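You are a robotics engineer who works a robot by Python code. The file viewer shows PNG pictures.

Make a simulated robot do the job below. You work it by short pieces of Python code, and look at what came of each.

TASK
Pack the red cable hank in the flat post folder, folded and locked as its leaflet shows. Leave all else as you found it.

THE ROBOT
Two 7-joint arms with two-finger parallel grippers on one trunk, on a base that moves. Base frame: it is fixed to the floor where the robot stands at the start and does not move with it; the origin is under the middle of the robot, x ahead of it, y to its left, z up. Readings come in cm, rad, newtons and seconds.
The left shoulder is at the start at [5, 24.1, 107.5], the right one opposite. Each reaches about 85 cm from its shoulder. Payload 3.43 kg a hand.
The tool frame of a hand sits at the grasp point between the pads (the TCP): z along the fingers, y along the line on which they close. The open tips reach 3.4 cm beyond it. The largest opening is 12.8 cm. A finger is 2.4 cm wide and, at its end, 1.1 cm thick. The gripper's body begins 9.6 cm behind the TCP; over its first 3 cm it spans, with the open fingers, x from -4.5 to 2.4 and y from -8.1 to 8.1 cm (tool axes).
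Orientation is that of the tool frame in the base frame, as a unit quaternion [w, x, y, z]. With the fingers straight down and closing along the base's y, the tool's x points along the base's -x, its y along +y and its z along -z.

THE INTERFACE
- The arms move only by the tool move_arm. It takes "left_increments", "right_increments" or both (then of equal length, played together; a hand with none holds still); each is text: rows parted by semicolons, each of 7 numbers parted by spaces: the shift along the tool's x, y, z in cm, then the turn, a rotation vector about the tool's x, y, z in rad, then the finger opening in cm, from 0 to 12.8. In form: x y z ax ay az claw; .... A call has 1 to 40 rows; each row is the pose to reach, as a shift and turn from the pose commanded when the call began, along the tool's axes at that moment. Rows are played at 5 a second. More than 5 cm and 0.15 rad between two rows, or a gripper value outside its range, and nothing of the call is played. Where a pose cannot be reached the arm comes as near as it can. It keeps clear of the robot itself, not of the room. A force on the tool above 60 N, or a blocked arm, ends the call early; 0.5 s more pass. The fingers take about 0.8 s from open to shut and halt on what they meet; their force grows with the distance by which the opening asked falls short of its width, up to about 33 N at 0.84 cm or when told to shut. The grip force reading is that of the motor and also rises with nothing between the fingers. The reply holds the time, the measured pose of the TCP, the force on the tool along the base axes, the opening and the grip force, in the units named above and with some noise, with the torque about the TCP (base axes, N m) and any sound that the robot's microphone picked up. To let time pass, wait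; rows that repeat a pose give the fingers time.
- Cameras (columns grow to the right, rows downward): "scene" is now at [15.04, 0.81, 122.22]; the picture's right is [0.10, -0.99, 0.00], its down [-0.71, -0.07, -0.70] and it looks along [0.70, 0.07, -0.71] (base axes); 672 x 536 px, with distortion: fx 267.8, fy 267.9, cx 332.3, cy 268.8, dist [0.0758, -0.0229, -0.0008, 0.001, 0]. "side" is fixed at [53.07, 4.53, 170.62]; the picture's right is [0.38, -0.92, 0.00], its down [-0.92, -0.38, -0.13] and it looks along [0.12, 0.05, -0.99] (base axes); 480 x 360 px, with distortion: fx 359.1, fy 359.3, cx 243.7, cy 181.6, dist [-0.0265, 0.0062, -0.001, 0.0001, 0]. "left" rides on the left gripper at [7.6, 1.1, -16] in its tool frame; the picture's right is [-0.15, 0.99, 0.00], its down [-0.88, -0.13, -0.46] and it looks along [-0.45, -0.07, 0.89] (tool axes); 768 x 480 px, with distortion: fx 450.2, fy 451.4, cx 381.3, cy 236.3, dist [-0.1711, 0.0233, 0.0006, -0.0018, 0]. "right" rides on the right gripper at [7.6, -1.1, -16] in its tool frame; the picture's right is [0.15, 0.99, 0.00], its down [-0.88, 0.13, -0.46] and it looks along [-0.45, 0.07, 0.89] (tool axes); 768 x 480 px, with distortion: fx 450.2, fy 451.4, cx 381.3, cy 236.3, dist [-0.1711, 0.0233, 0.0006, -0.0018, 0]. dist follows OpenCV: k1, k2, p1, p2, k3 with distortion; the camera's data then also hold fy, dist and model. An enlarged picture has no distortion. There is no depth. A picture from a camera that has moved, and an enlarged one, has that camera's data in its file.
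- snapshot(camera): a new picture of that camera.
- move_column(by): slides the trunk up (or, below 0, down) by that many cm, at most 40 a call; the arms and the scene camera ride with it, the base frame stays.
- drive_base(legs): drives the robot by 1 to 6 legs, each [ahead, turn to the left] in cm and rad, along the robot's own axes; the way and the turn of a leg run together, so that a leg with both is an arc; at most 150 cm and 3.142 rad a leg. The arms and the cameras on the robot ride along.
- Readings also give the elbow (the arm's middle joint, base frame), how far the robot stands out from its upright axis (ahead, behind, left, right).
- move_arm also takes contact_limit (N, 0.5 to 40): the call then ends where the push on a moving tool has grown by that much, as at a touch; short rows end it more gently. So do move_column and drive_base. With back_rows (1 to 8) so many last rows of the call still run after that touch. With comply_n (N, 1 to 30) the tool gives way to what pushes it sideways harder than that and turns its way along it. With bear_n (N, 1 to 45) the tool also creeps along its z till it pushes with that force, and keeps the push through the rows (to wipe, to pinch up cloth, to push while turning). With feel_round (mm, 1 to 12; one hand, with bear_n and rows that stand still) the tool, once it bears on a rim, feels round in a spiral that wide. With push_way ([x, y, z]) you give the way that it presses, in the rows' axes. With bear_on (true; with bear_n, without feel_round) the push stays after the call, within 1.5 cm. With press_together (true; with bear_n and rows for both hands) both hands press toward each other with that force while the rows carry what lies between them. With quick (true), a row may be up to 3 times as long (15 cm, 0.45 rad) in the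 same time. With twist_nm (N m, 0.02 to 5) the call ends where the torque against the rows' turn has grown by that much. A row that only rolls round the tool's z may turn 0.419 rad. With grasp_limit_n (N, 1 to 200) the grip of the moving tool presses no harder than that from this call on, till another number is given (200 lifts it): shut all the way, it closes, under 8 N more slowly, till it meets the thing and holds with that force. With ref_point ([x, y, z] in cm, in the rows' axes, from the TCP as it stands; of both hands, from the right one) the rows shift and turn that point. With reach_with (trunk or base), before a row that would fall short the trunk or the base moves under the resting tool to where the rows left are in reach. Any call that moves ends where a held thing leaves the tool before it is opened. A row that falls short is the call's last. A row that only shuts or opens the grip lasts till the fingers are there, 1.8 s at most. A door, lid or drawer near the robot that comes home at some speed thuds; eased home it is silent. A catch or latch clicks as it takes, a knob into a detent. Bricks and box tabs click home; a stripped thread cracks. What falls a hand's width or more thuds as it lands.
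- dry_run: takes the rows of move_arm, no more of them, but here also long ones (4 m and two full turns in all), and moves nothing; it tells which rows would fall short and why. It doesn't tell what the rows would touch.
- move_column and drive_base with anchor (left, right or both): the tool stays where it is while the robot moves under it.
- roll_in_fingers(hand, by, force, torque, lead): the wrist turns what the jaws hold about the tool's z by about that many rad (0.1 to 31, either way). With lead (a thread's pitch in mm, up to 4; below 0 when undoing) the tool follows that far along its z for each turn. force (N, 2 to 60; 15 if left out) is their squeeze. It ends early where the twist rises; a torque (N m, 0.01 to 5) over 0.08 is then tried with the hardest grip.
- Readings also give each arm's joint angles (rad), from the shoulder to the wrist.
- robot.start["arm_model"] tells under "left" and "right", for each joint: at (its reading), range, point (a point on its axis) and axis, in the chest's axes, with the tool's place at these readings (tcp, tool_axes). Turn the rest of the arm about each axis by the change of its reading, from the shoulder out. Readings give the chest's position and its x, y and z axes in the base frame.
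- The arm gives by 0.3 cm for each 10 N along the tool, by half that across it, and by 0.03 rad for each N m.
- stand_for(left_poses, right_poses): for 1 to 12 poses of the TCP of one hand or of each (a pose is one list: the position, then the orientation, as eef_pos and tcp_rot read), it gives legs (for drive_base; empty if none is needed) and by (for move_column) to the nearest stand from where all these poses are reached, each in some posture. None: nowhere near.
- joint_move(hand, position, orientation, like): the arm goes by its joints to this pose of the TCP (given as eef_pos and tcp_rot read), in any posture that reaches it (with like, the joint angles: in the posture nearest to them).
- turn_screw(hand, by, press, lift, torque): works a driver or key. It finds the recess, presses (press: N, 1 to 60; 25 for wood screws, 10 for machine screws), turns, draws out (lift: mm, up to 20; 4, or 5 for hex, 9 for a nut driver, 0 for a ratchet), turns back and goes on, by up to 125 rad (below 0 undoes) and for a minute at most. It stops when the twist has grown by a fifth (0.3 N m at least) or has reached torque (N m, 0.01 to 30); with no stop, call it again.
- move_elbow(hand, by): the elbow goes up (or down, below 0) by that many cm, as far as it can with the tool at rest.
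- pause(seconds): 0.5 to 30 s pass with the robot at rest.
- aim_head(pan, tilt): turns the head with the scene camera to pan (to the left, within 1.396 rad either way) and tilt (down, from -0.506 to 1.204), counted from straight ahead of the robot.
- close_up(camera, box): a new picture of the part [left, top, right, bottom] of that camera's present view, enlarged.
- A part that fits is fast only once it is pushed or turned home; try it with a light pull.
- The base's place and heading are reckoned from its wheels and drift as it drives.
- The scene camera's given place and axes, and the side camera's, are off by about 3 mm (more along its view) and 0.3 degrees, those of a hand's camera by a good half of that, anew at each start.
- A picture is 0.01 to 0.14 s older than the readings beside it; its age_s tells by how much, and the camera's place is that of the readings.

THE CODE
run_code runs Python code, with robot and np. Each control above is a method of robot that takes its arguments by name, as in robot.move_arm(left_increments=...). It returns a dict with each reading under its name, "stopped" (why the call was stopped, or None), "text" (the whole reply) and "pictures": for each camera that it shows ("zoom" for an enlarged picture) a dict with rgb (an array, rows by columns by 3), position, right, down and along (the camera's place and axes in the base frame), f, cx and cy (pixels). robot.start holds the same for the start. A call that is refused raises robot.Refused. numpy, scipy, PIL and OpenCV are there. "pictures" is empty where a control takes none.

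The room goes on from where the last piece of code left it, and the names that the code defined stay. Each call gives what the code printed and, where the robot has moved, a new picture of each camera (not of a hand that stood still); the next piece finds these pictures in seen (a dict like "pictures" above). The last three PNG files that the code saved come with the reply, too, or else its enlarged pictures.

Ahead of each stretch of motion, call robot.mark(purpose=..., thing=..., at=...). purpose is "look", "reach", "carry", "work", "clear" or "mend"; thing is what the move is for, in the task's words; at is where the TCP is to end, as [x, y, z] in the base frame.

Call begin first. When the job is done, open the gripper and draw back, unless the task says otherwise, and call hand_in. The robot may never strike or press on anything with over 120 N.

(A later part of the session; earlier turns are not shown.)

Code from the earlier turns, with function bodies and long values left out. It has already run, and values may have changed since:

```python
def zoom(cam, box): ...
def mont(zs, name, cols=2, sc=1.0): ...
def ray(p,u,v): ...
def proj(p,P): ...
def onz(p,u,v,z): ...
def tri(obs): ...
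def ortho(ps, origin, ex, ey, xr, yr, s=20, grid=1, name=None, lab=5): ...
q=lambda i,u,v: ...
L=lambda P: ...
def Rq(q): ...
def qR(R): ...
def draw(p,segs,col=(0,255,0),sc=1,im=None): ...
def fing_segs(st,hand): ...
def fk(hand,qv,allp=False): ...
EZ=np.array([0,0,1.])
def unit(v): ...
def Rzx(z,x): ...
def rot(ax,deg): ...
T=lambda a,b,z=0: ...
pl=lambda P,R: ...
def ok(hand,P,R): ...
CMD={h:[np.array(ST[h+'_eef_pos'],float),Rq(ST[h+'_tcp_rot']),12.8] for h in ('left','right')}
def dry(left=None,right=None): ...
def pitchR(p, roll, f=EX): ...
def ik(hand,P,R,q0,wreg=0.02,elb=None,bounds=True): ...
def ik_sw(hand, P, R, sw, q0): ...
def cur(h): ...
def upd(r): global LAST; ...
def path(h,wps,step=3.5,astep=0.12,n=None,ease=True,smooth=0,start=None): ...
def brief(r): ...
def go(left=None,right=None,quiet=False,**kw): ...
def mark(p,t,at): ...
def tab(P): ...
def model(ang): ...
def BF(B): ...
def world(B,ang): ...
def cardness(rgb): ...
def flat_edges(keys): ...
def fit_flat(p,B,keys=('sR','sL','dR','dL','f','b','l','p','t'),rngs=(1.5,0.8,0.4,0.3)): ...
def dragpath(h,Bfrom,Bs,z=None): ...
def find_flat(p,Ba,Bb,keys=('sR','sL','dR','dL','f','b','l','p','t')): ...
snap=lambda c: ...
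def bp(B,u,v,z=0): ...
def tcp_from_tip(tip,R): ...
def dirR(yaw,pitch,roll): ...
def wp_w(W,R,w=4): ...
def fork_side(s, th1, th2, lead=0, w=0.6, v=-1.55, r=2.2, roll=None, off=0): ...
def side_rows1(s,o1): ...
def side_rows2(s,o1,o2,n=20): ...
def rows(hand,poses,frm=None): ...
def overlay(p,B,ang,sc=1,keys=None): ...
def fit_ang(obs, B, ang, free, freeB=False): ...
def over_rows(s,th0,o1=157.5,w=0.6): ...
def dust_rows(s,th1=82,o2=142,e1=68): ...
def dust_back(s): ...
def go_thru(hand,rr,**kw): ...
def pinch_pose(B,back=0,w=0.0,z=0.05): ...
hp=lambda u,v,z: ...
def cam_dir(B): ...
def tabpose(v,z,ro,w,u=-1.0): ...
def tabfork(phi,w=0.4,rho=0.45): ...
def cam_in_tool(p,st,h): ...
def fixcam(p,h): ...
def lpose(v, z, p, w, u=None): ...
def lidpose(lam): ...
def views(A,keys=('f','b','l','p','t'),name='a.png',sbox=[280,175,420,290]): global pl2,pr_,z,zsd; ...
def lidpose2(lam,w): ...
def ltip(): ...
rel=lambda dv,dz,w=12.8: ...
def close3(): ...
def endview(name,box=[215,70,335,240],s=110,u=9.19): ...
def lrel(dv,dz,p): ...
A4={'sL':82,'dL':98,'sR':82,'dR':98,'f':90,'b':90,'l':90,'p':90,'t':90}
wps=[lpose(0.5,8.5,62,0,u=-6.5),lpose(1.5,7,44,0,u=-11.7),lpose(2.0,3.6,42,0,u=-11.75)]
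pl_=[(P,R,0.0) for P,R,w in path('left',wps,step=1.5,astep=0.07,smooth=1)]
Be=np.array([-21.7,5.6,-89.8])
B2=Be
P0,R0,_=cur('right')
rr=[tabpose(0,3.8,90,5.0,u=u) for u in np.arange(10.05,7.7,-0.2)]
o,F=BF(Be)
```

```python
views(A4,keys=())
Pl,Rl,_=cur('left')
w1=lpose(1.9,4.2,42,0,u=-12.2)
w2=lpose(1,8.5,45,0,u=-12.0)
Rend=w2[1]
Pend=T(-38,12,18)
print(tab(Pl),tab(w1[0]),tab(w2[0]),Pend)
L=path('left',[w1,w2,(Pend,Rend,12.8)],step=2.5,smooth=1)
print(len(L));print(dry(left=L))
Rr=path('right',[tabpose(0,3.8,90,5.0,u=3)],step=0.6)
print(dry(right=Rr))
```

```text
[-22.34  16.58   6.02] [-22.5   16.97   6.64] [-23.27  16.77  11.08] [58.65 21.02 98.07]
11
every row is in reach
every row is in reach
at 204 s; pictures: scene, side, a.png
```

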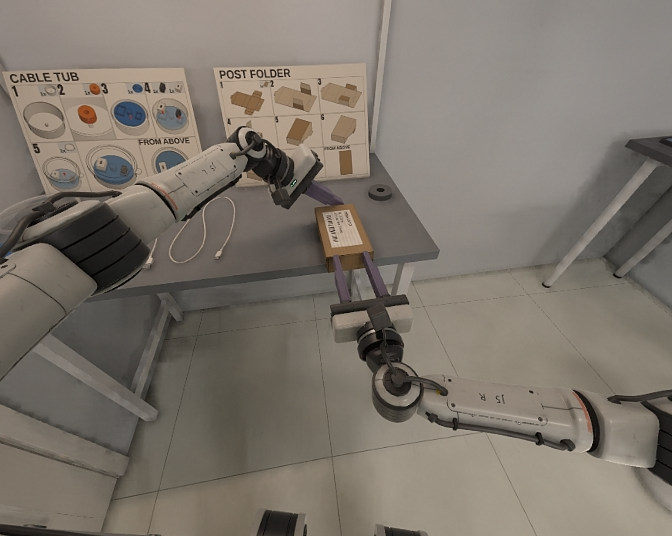

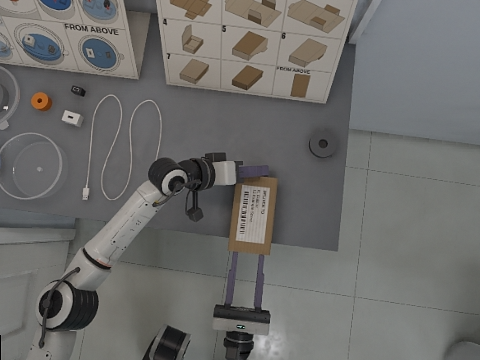

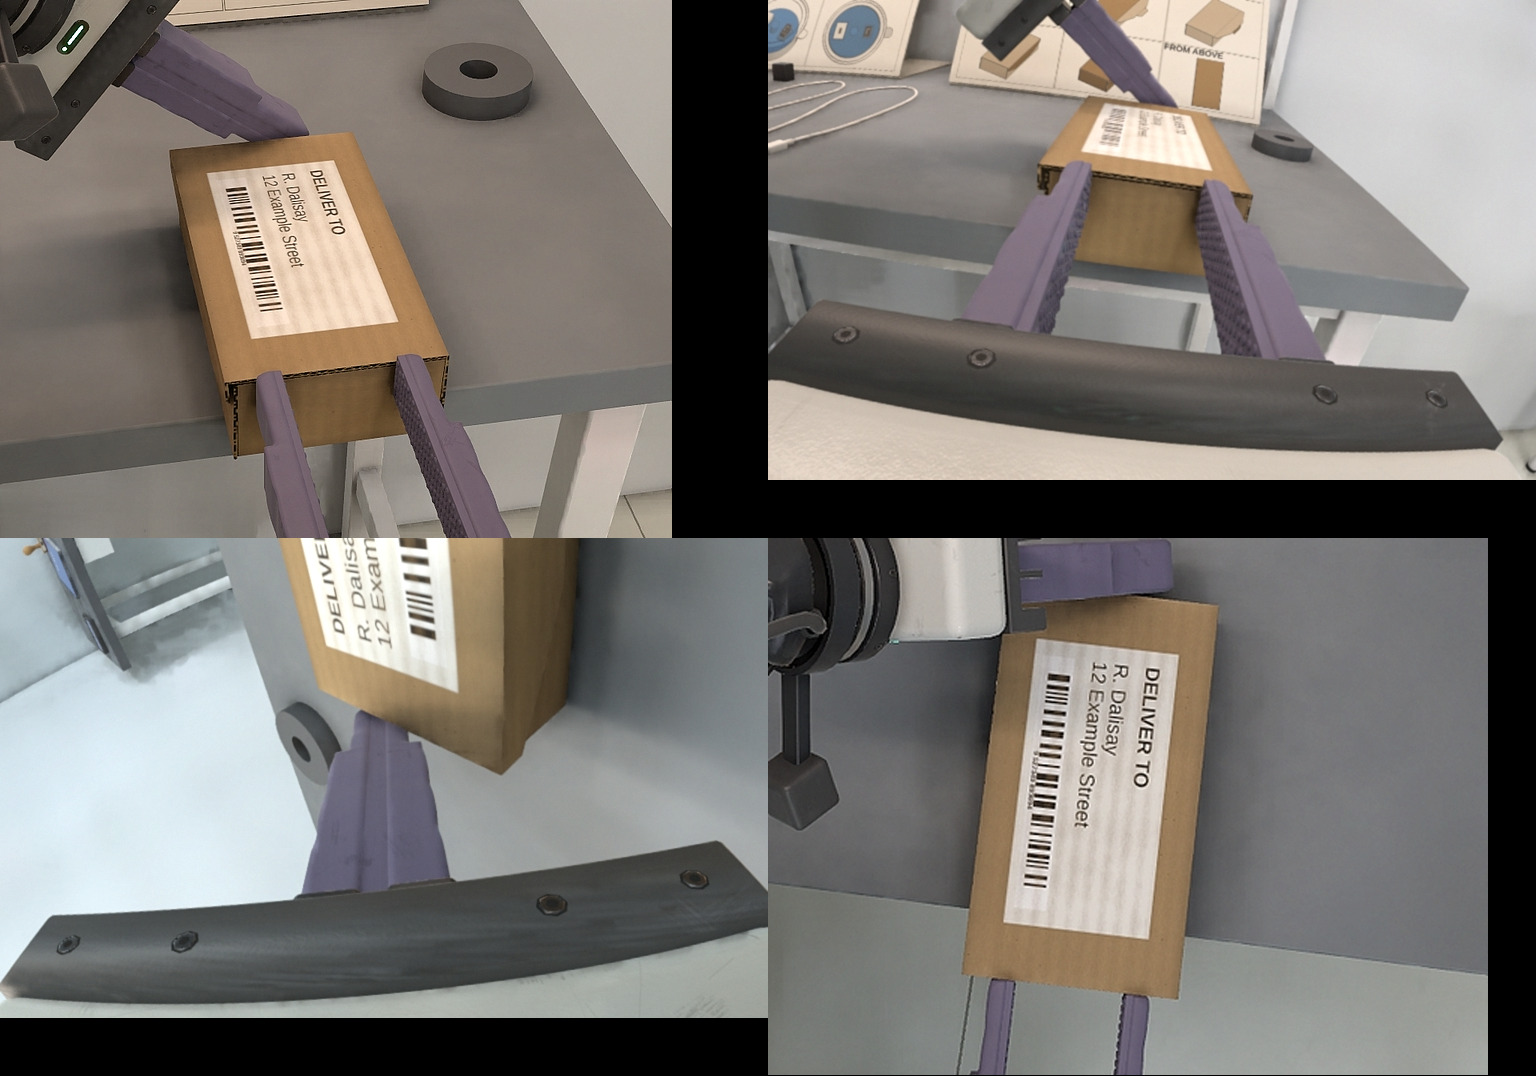

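```python
mark('clear','flat post folder',Pend)
r=go(left=L)
views(A4,keys=())
```

```text
t 206.8 stopped: None
  > left joints allow a turn about the tool's z of: [0.524, -5.934]
  l [58.69, 21.03, 98.07] F [-0.2, -0.3, 0.1] M [0.01, -0.03, -0.01] w 12.79 0.1 q [ 1.48  0.78 -1.18  1.22 -1.31  1.16 -2.4 ]
  r [45.59, 0.44, 84.07] F [0.5, -0.5, -0.1] M [0.0, -0.04, 0.0] w 5.0 0.1 q [ 0.83  0.44 -1.59  1.9  -0.77 -1.23 -1.48]
at 207 s; pictures: scene, right, left, side, a.png
```

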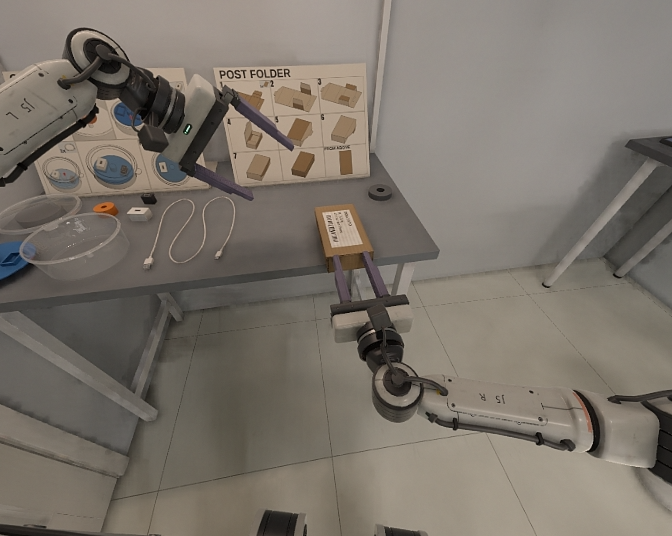

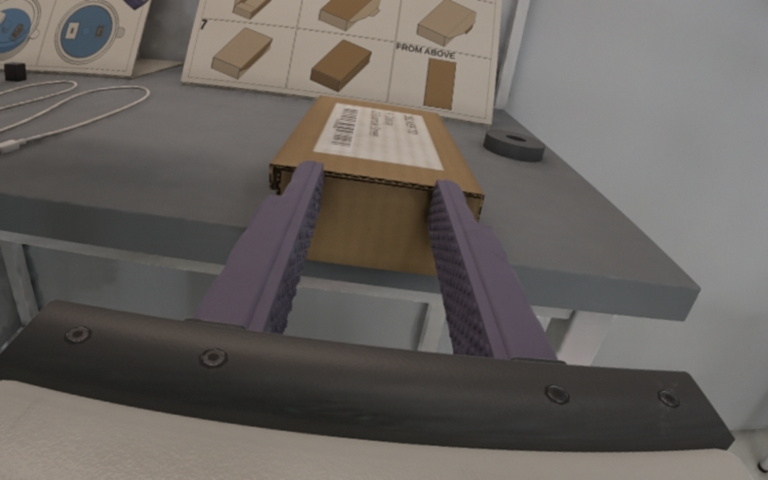

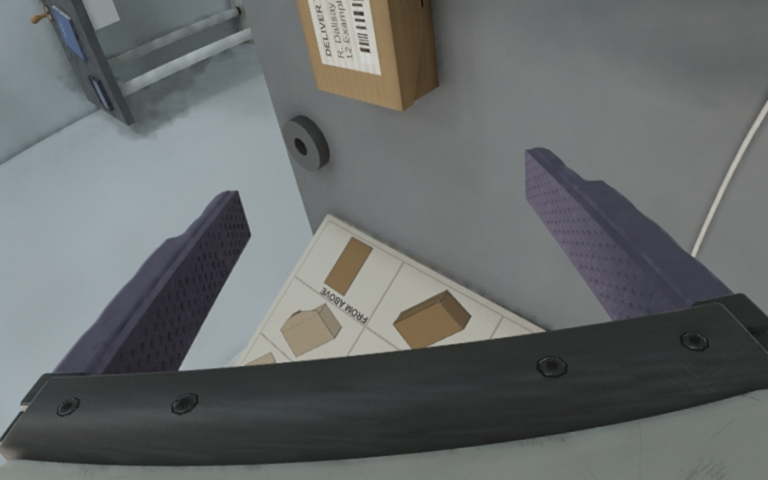

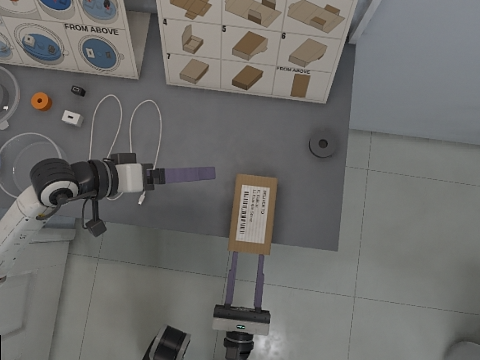

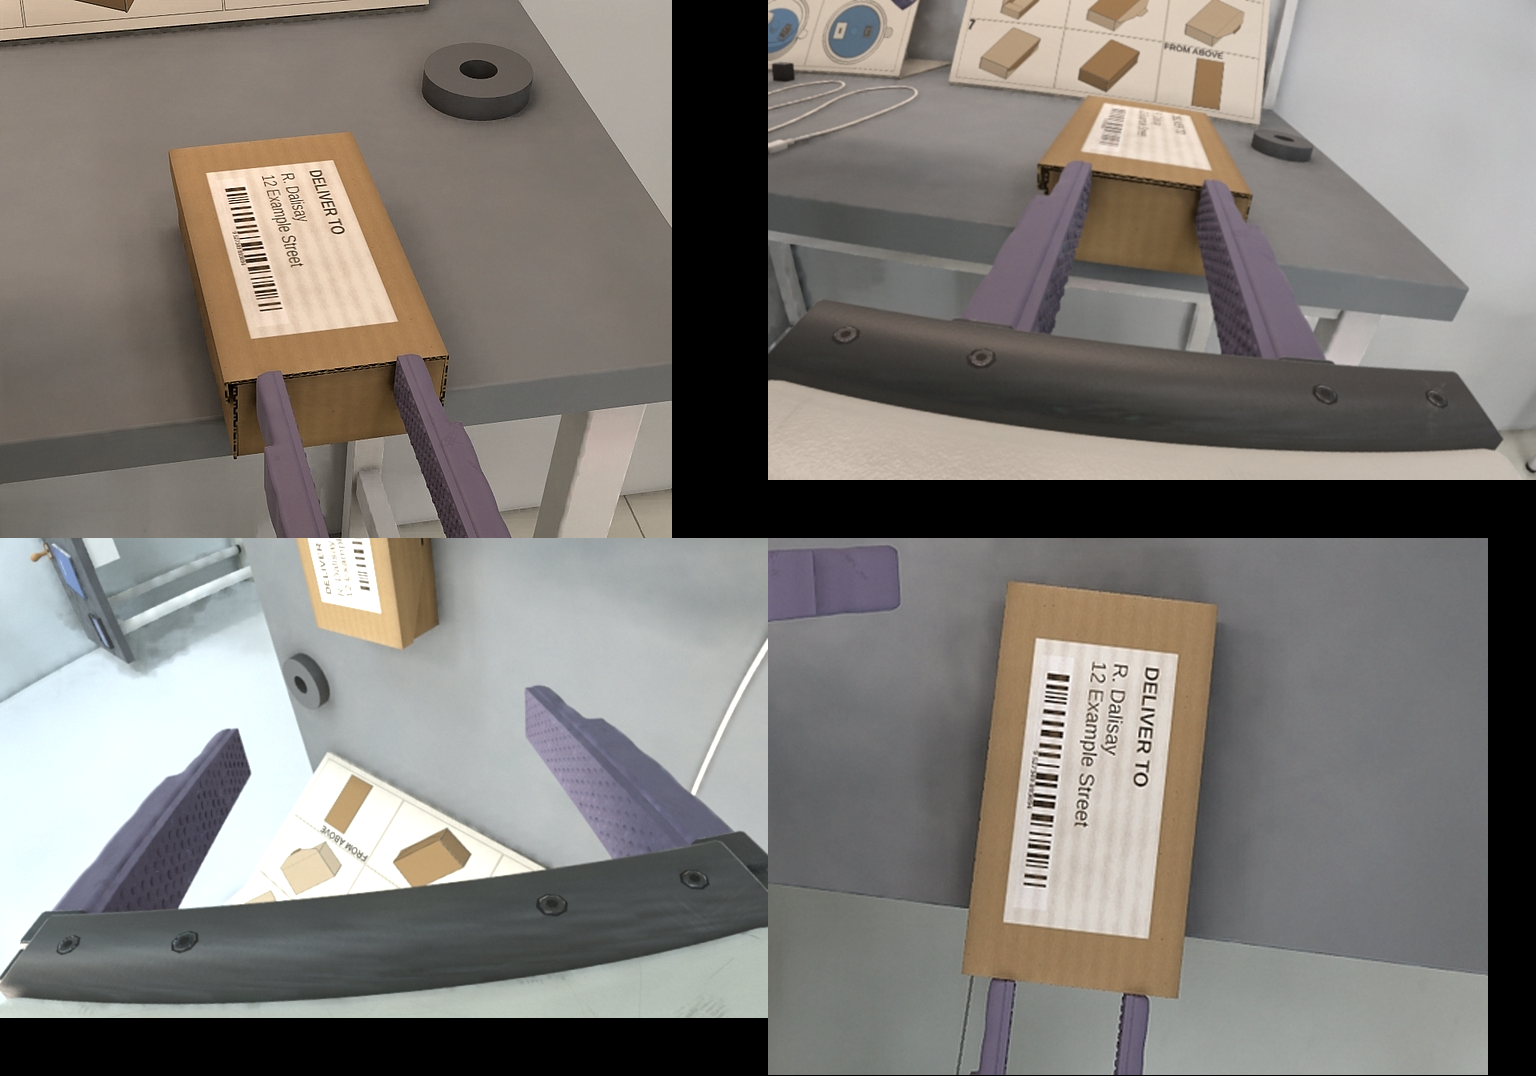

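```python
tg=tabpose(0,3.9,90,5.0,u=3)
Rr=path('right',[tg],step=0.5)
mark('carry','flat post folder',tg[0])
r=go(right=Rr,contact_limit=5)
views(A4,keys=())
e=tabpose(0,8,90,12.8,u=13)
Rb=path('right',[tabpose(0,3.9,90,5.0,u=5),e],step=2,smooth=1)
print(dry(right=Rb))
```

```text
t 209.6 stopped: None
  > right joints allow a turn about the tool's z of: [3.316, -2.443]
  l [58.63, 21.02, 98.21] F [0.3, 0.3, 1.1] M [-0.02, 0.02, -0.03] w 12.79 0.0 q [ 1.48  0.78 -1.18  1.22 -1.31  1.16 -2.4 ]
  r [50.76, 2.03, 84.16] F [0.0, 0.8, 0.0] M [0.0, 0.0, 0.0] w 5.0 0.1 q [ 0.88  0.36 -1.54  1.72 -0.73 -1.12 -1.44]
every row is in reach
at 210 s; pictures: scene, right, side, a.png
```

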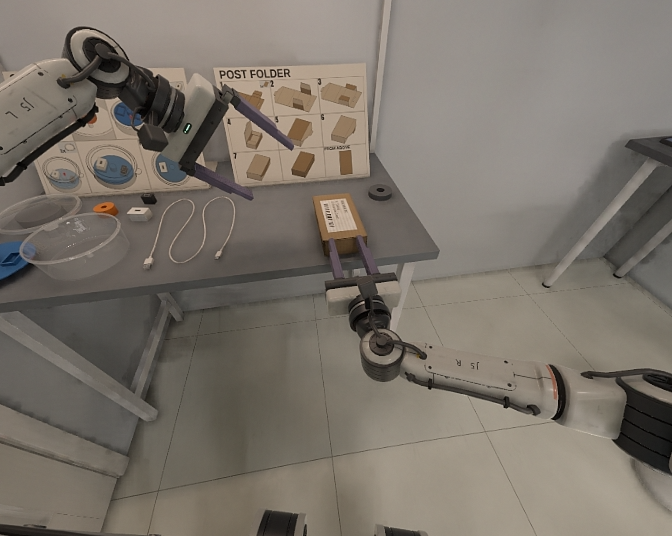

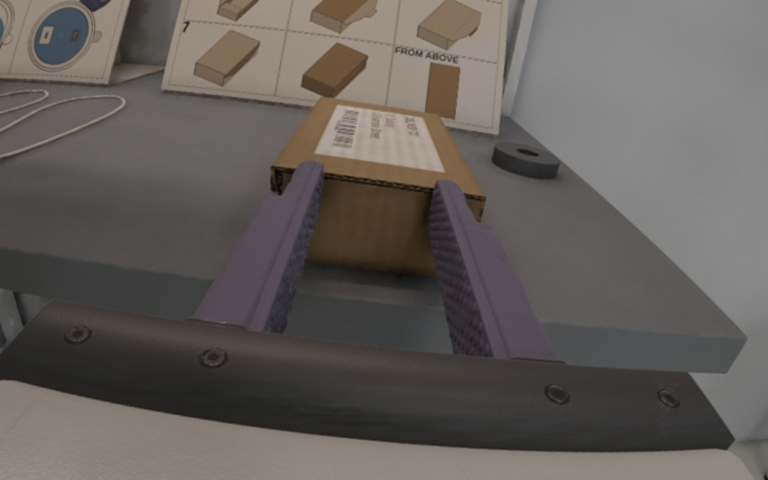

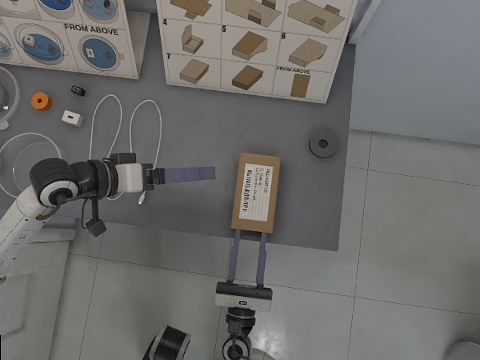

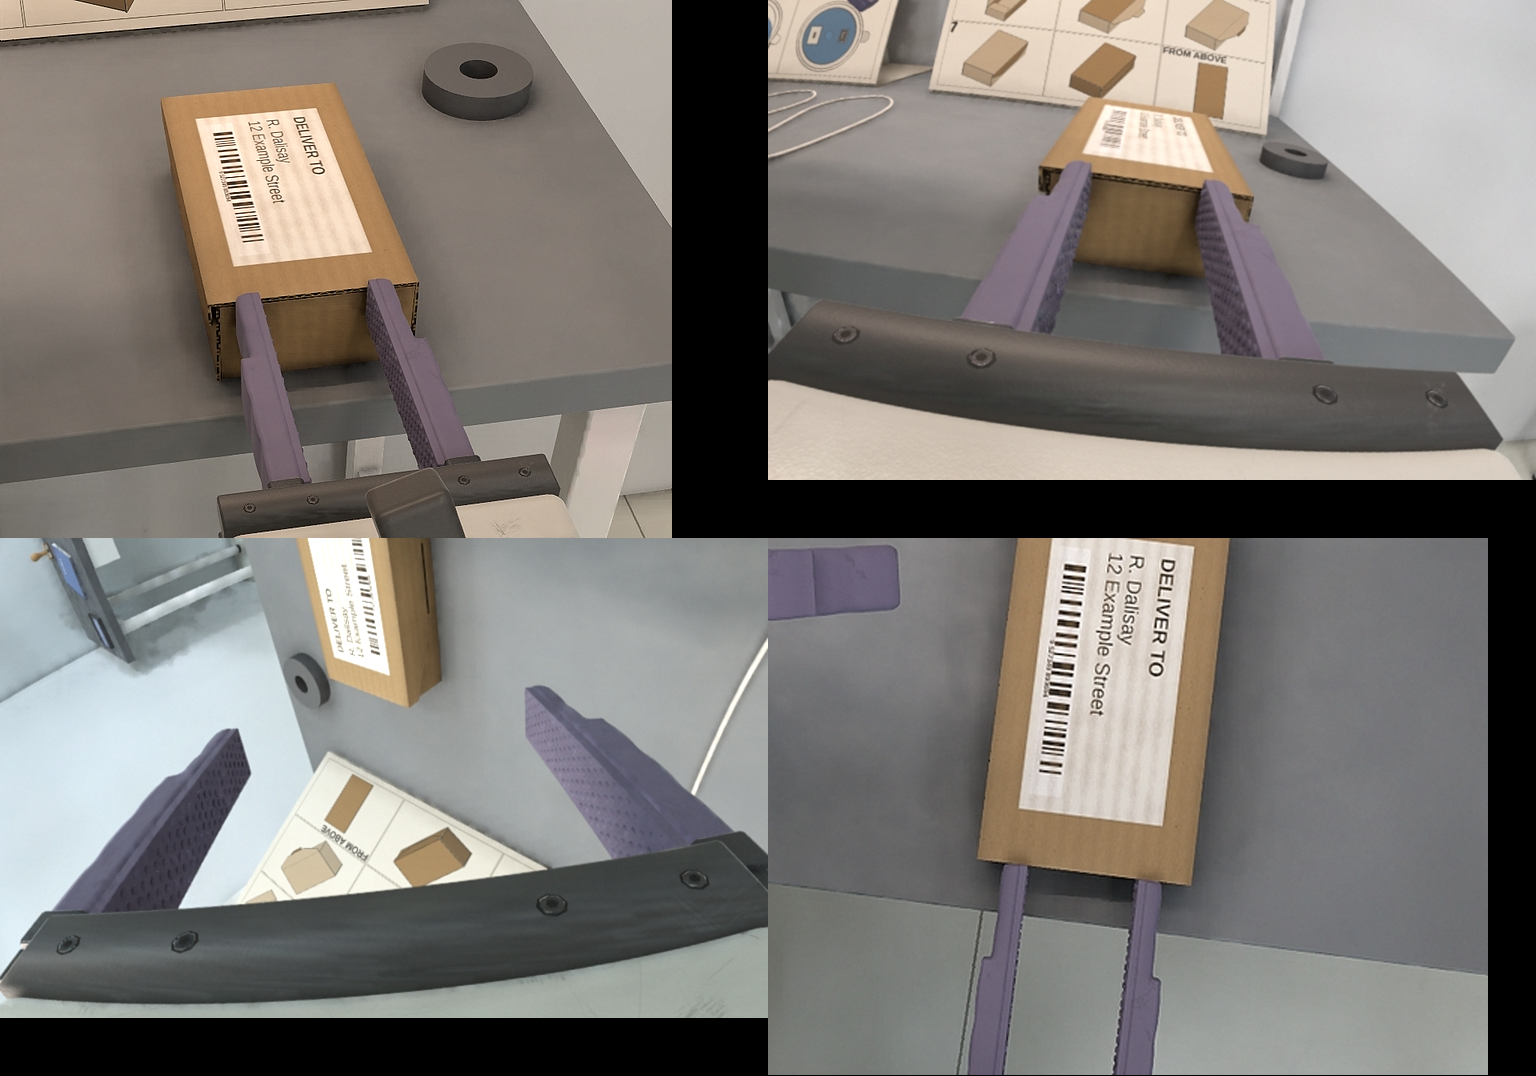

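```python
mark('clear','flat post folder',e[0])
r=go(right=Rb)
z1=zoom('scene',[285,175,395,265]);z2=zoom('left',[290,0,530,190]);z3=zoom('right',[260,90,500,280]);z4=zoom('side',[190,140,330,245])
mont([z1['rgb'],z2['rgb'],z3['rgb'],z4['rgb']],'a.png')
s0=robot.start['pictures']['side']['rgb'];s1=snap('side')['rgb']
import cv2
from PIL import Image
Image.fromarray(np.hstack([cv2.resize(s0,None,fx=2,fy=2,interpolation=cv2.INTER_CUBIC),cv2.resize(s1,None,fx=2,fy=2,interpolation=cv2.INTER_CUBIC)])).save('b.png')
```

```text
t 211.6 stopped: None
  > right joints allow a turn about the tool's z of: [3.491, -2.443]
  l [58.63, 21.02, 98.2] F [-0.1, 0.1, 0.8] M [-0.06, 0.01, 0.0] w 12.79 0.2 q [ 1.48  0.78 -1.18  1.22 -1.31  1.16 -2.4 ]
  r [40.89, -0.85, 87.94] F [0.2, 0.4, 0.0] M [0.0, 0.0, -0.02] w 12.79 0.1 q [ 0.82  0.5  -1.59  2.13 -0.76 -1.36 -1.61]
at 212 s; pictures: scene, right, side, a.png, b.png
```

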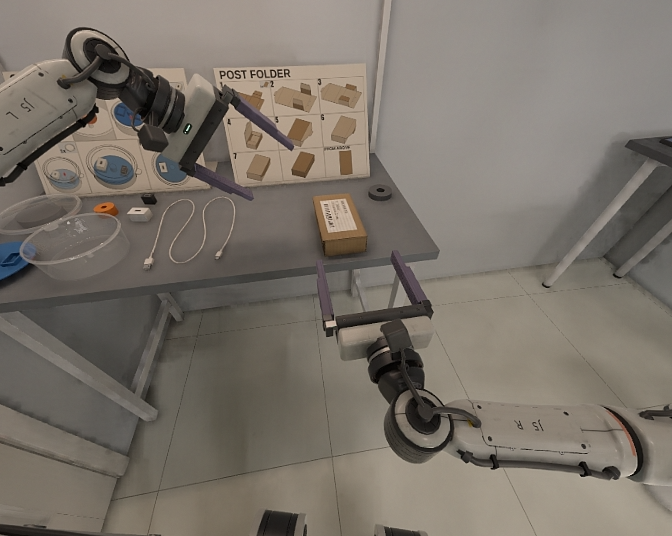

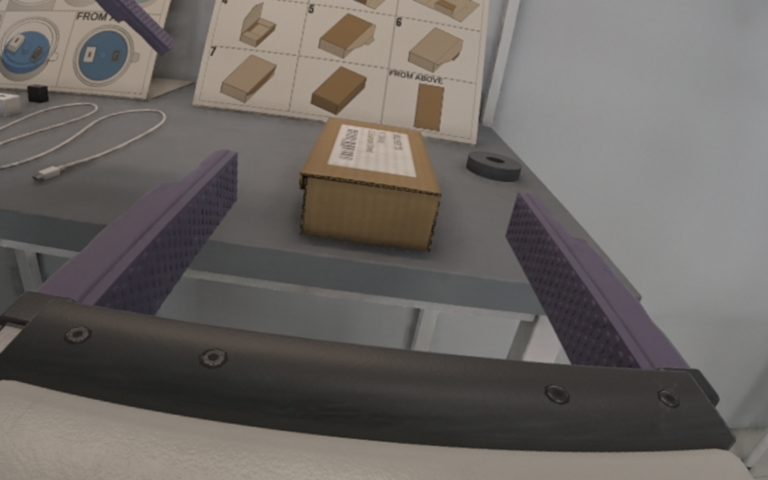

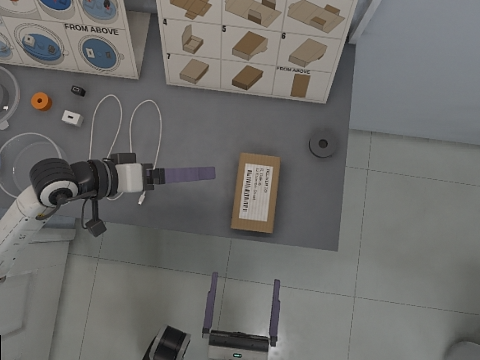

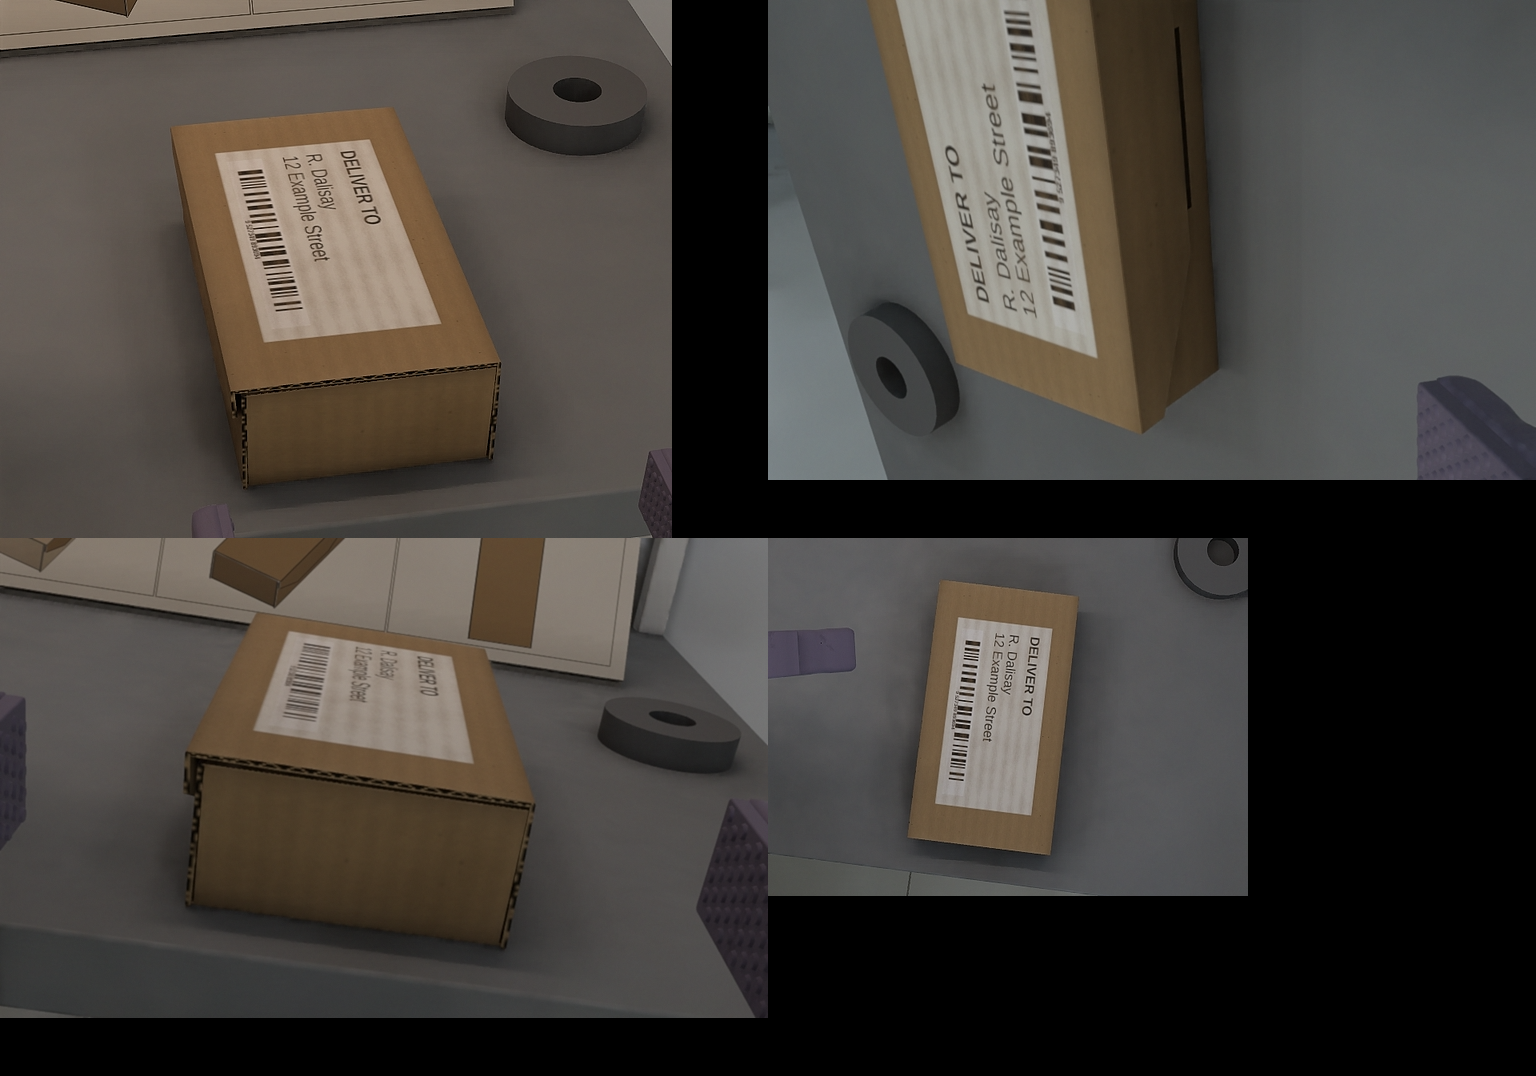

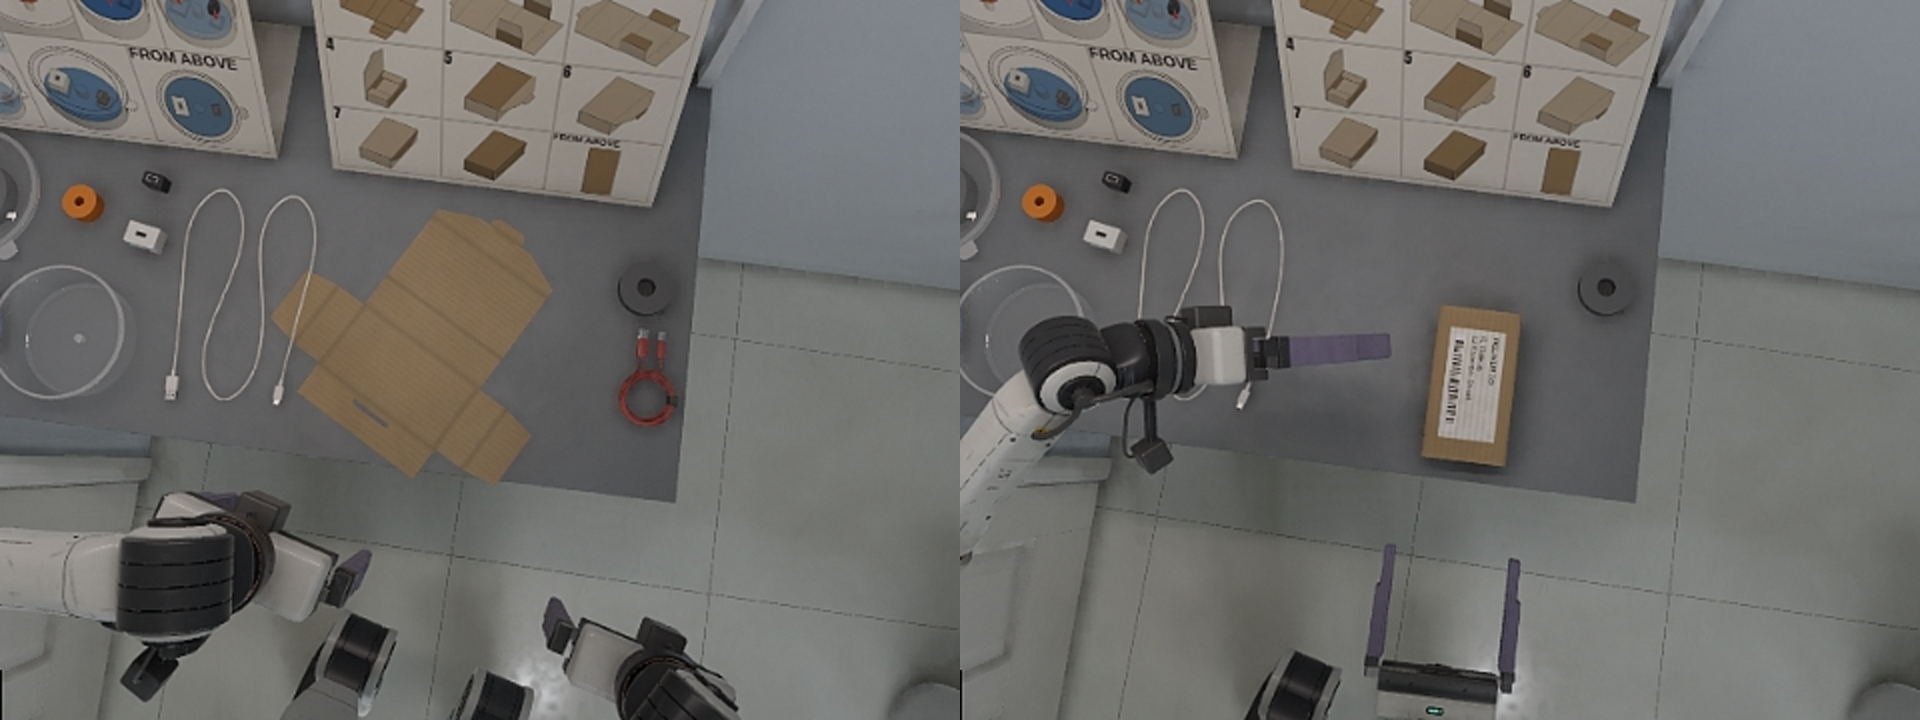

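Request:
hand_in()

```text
Handed in.
```

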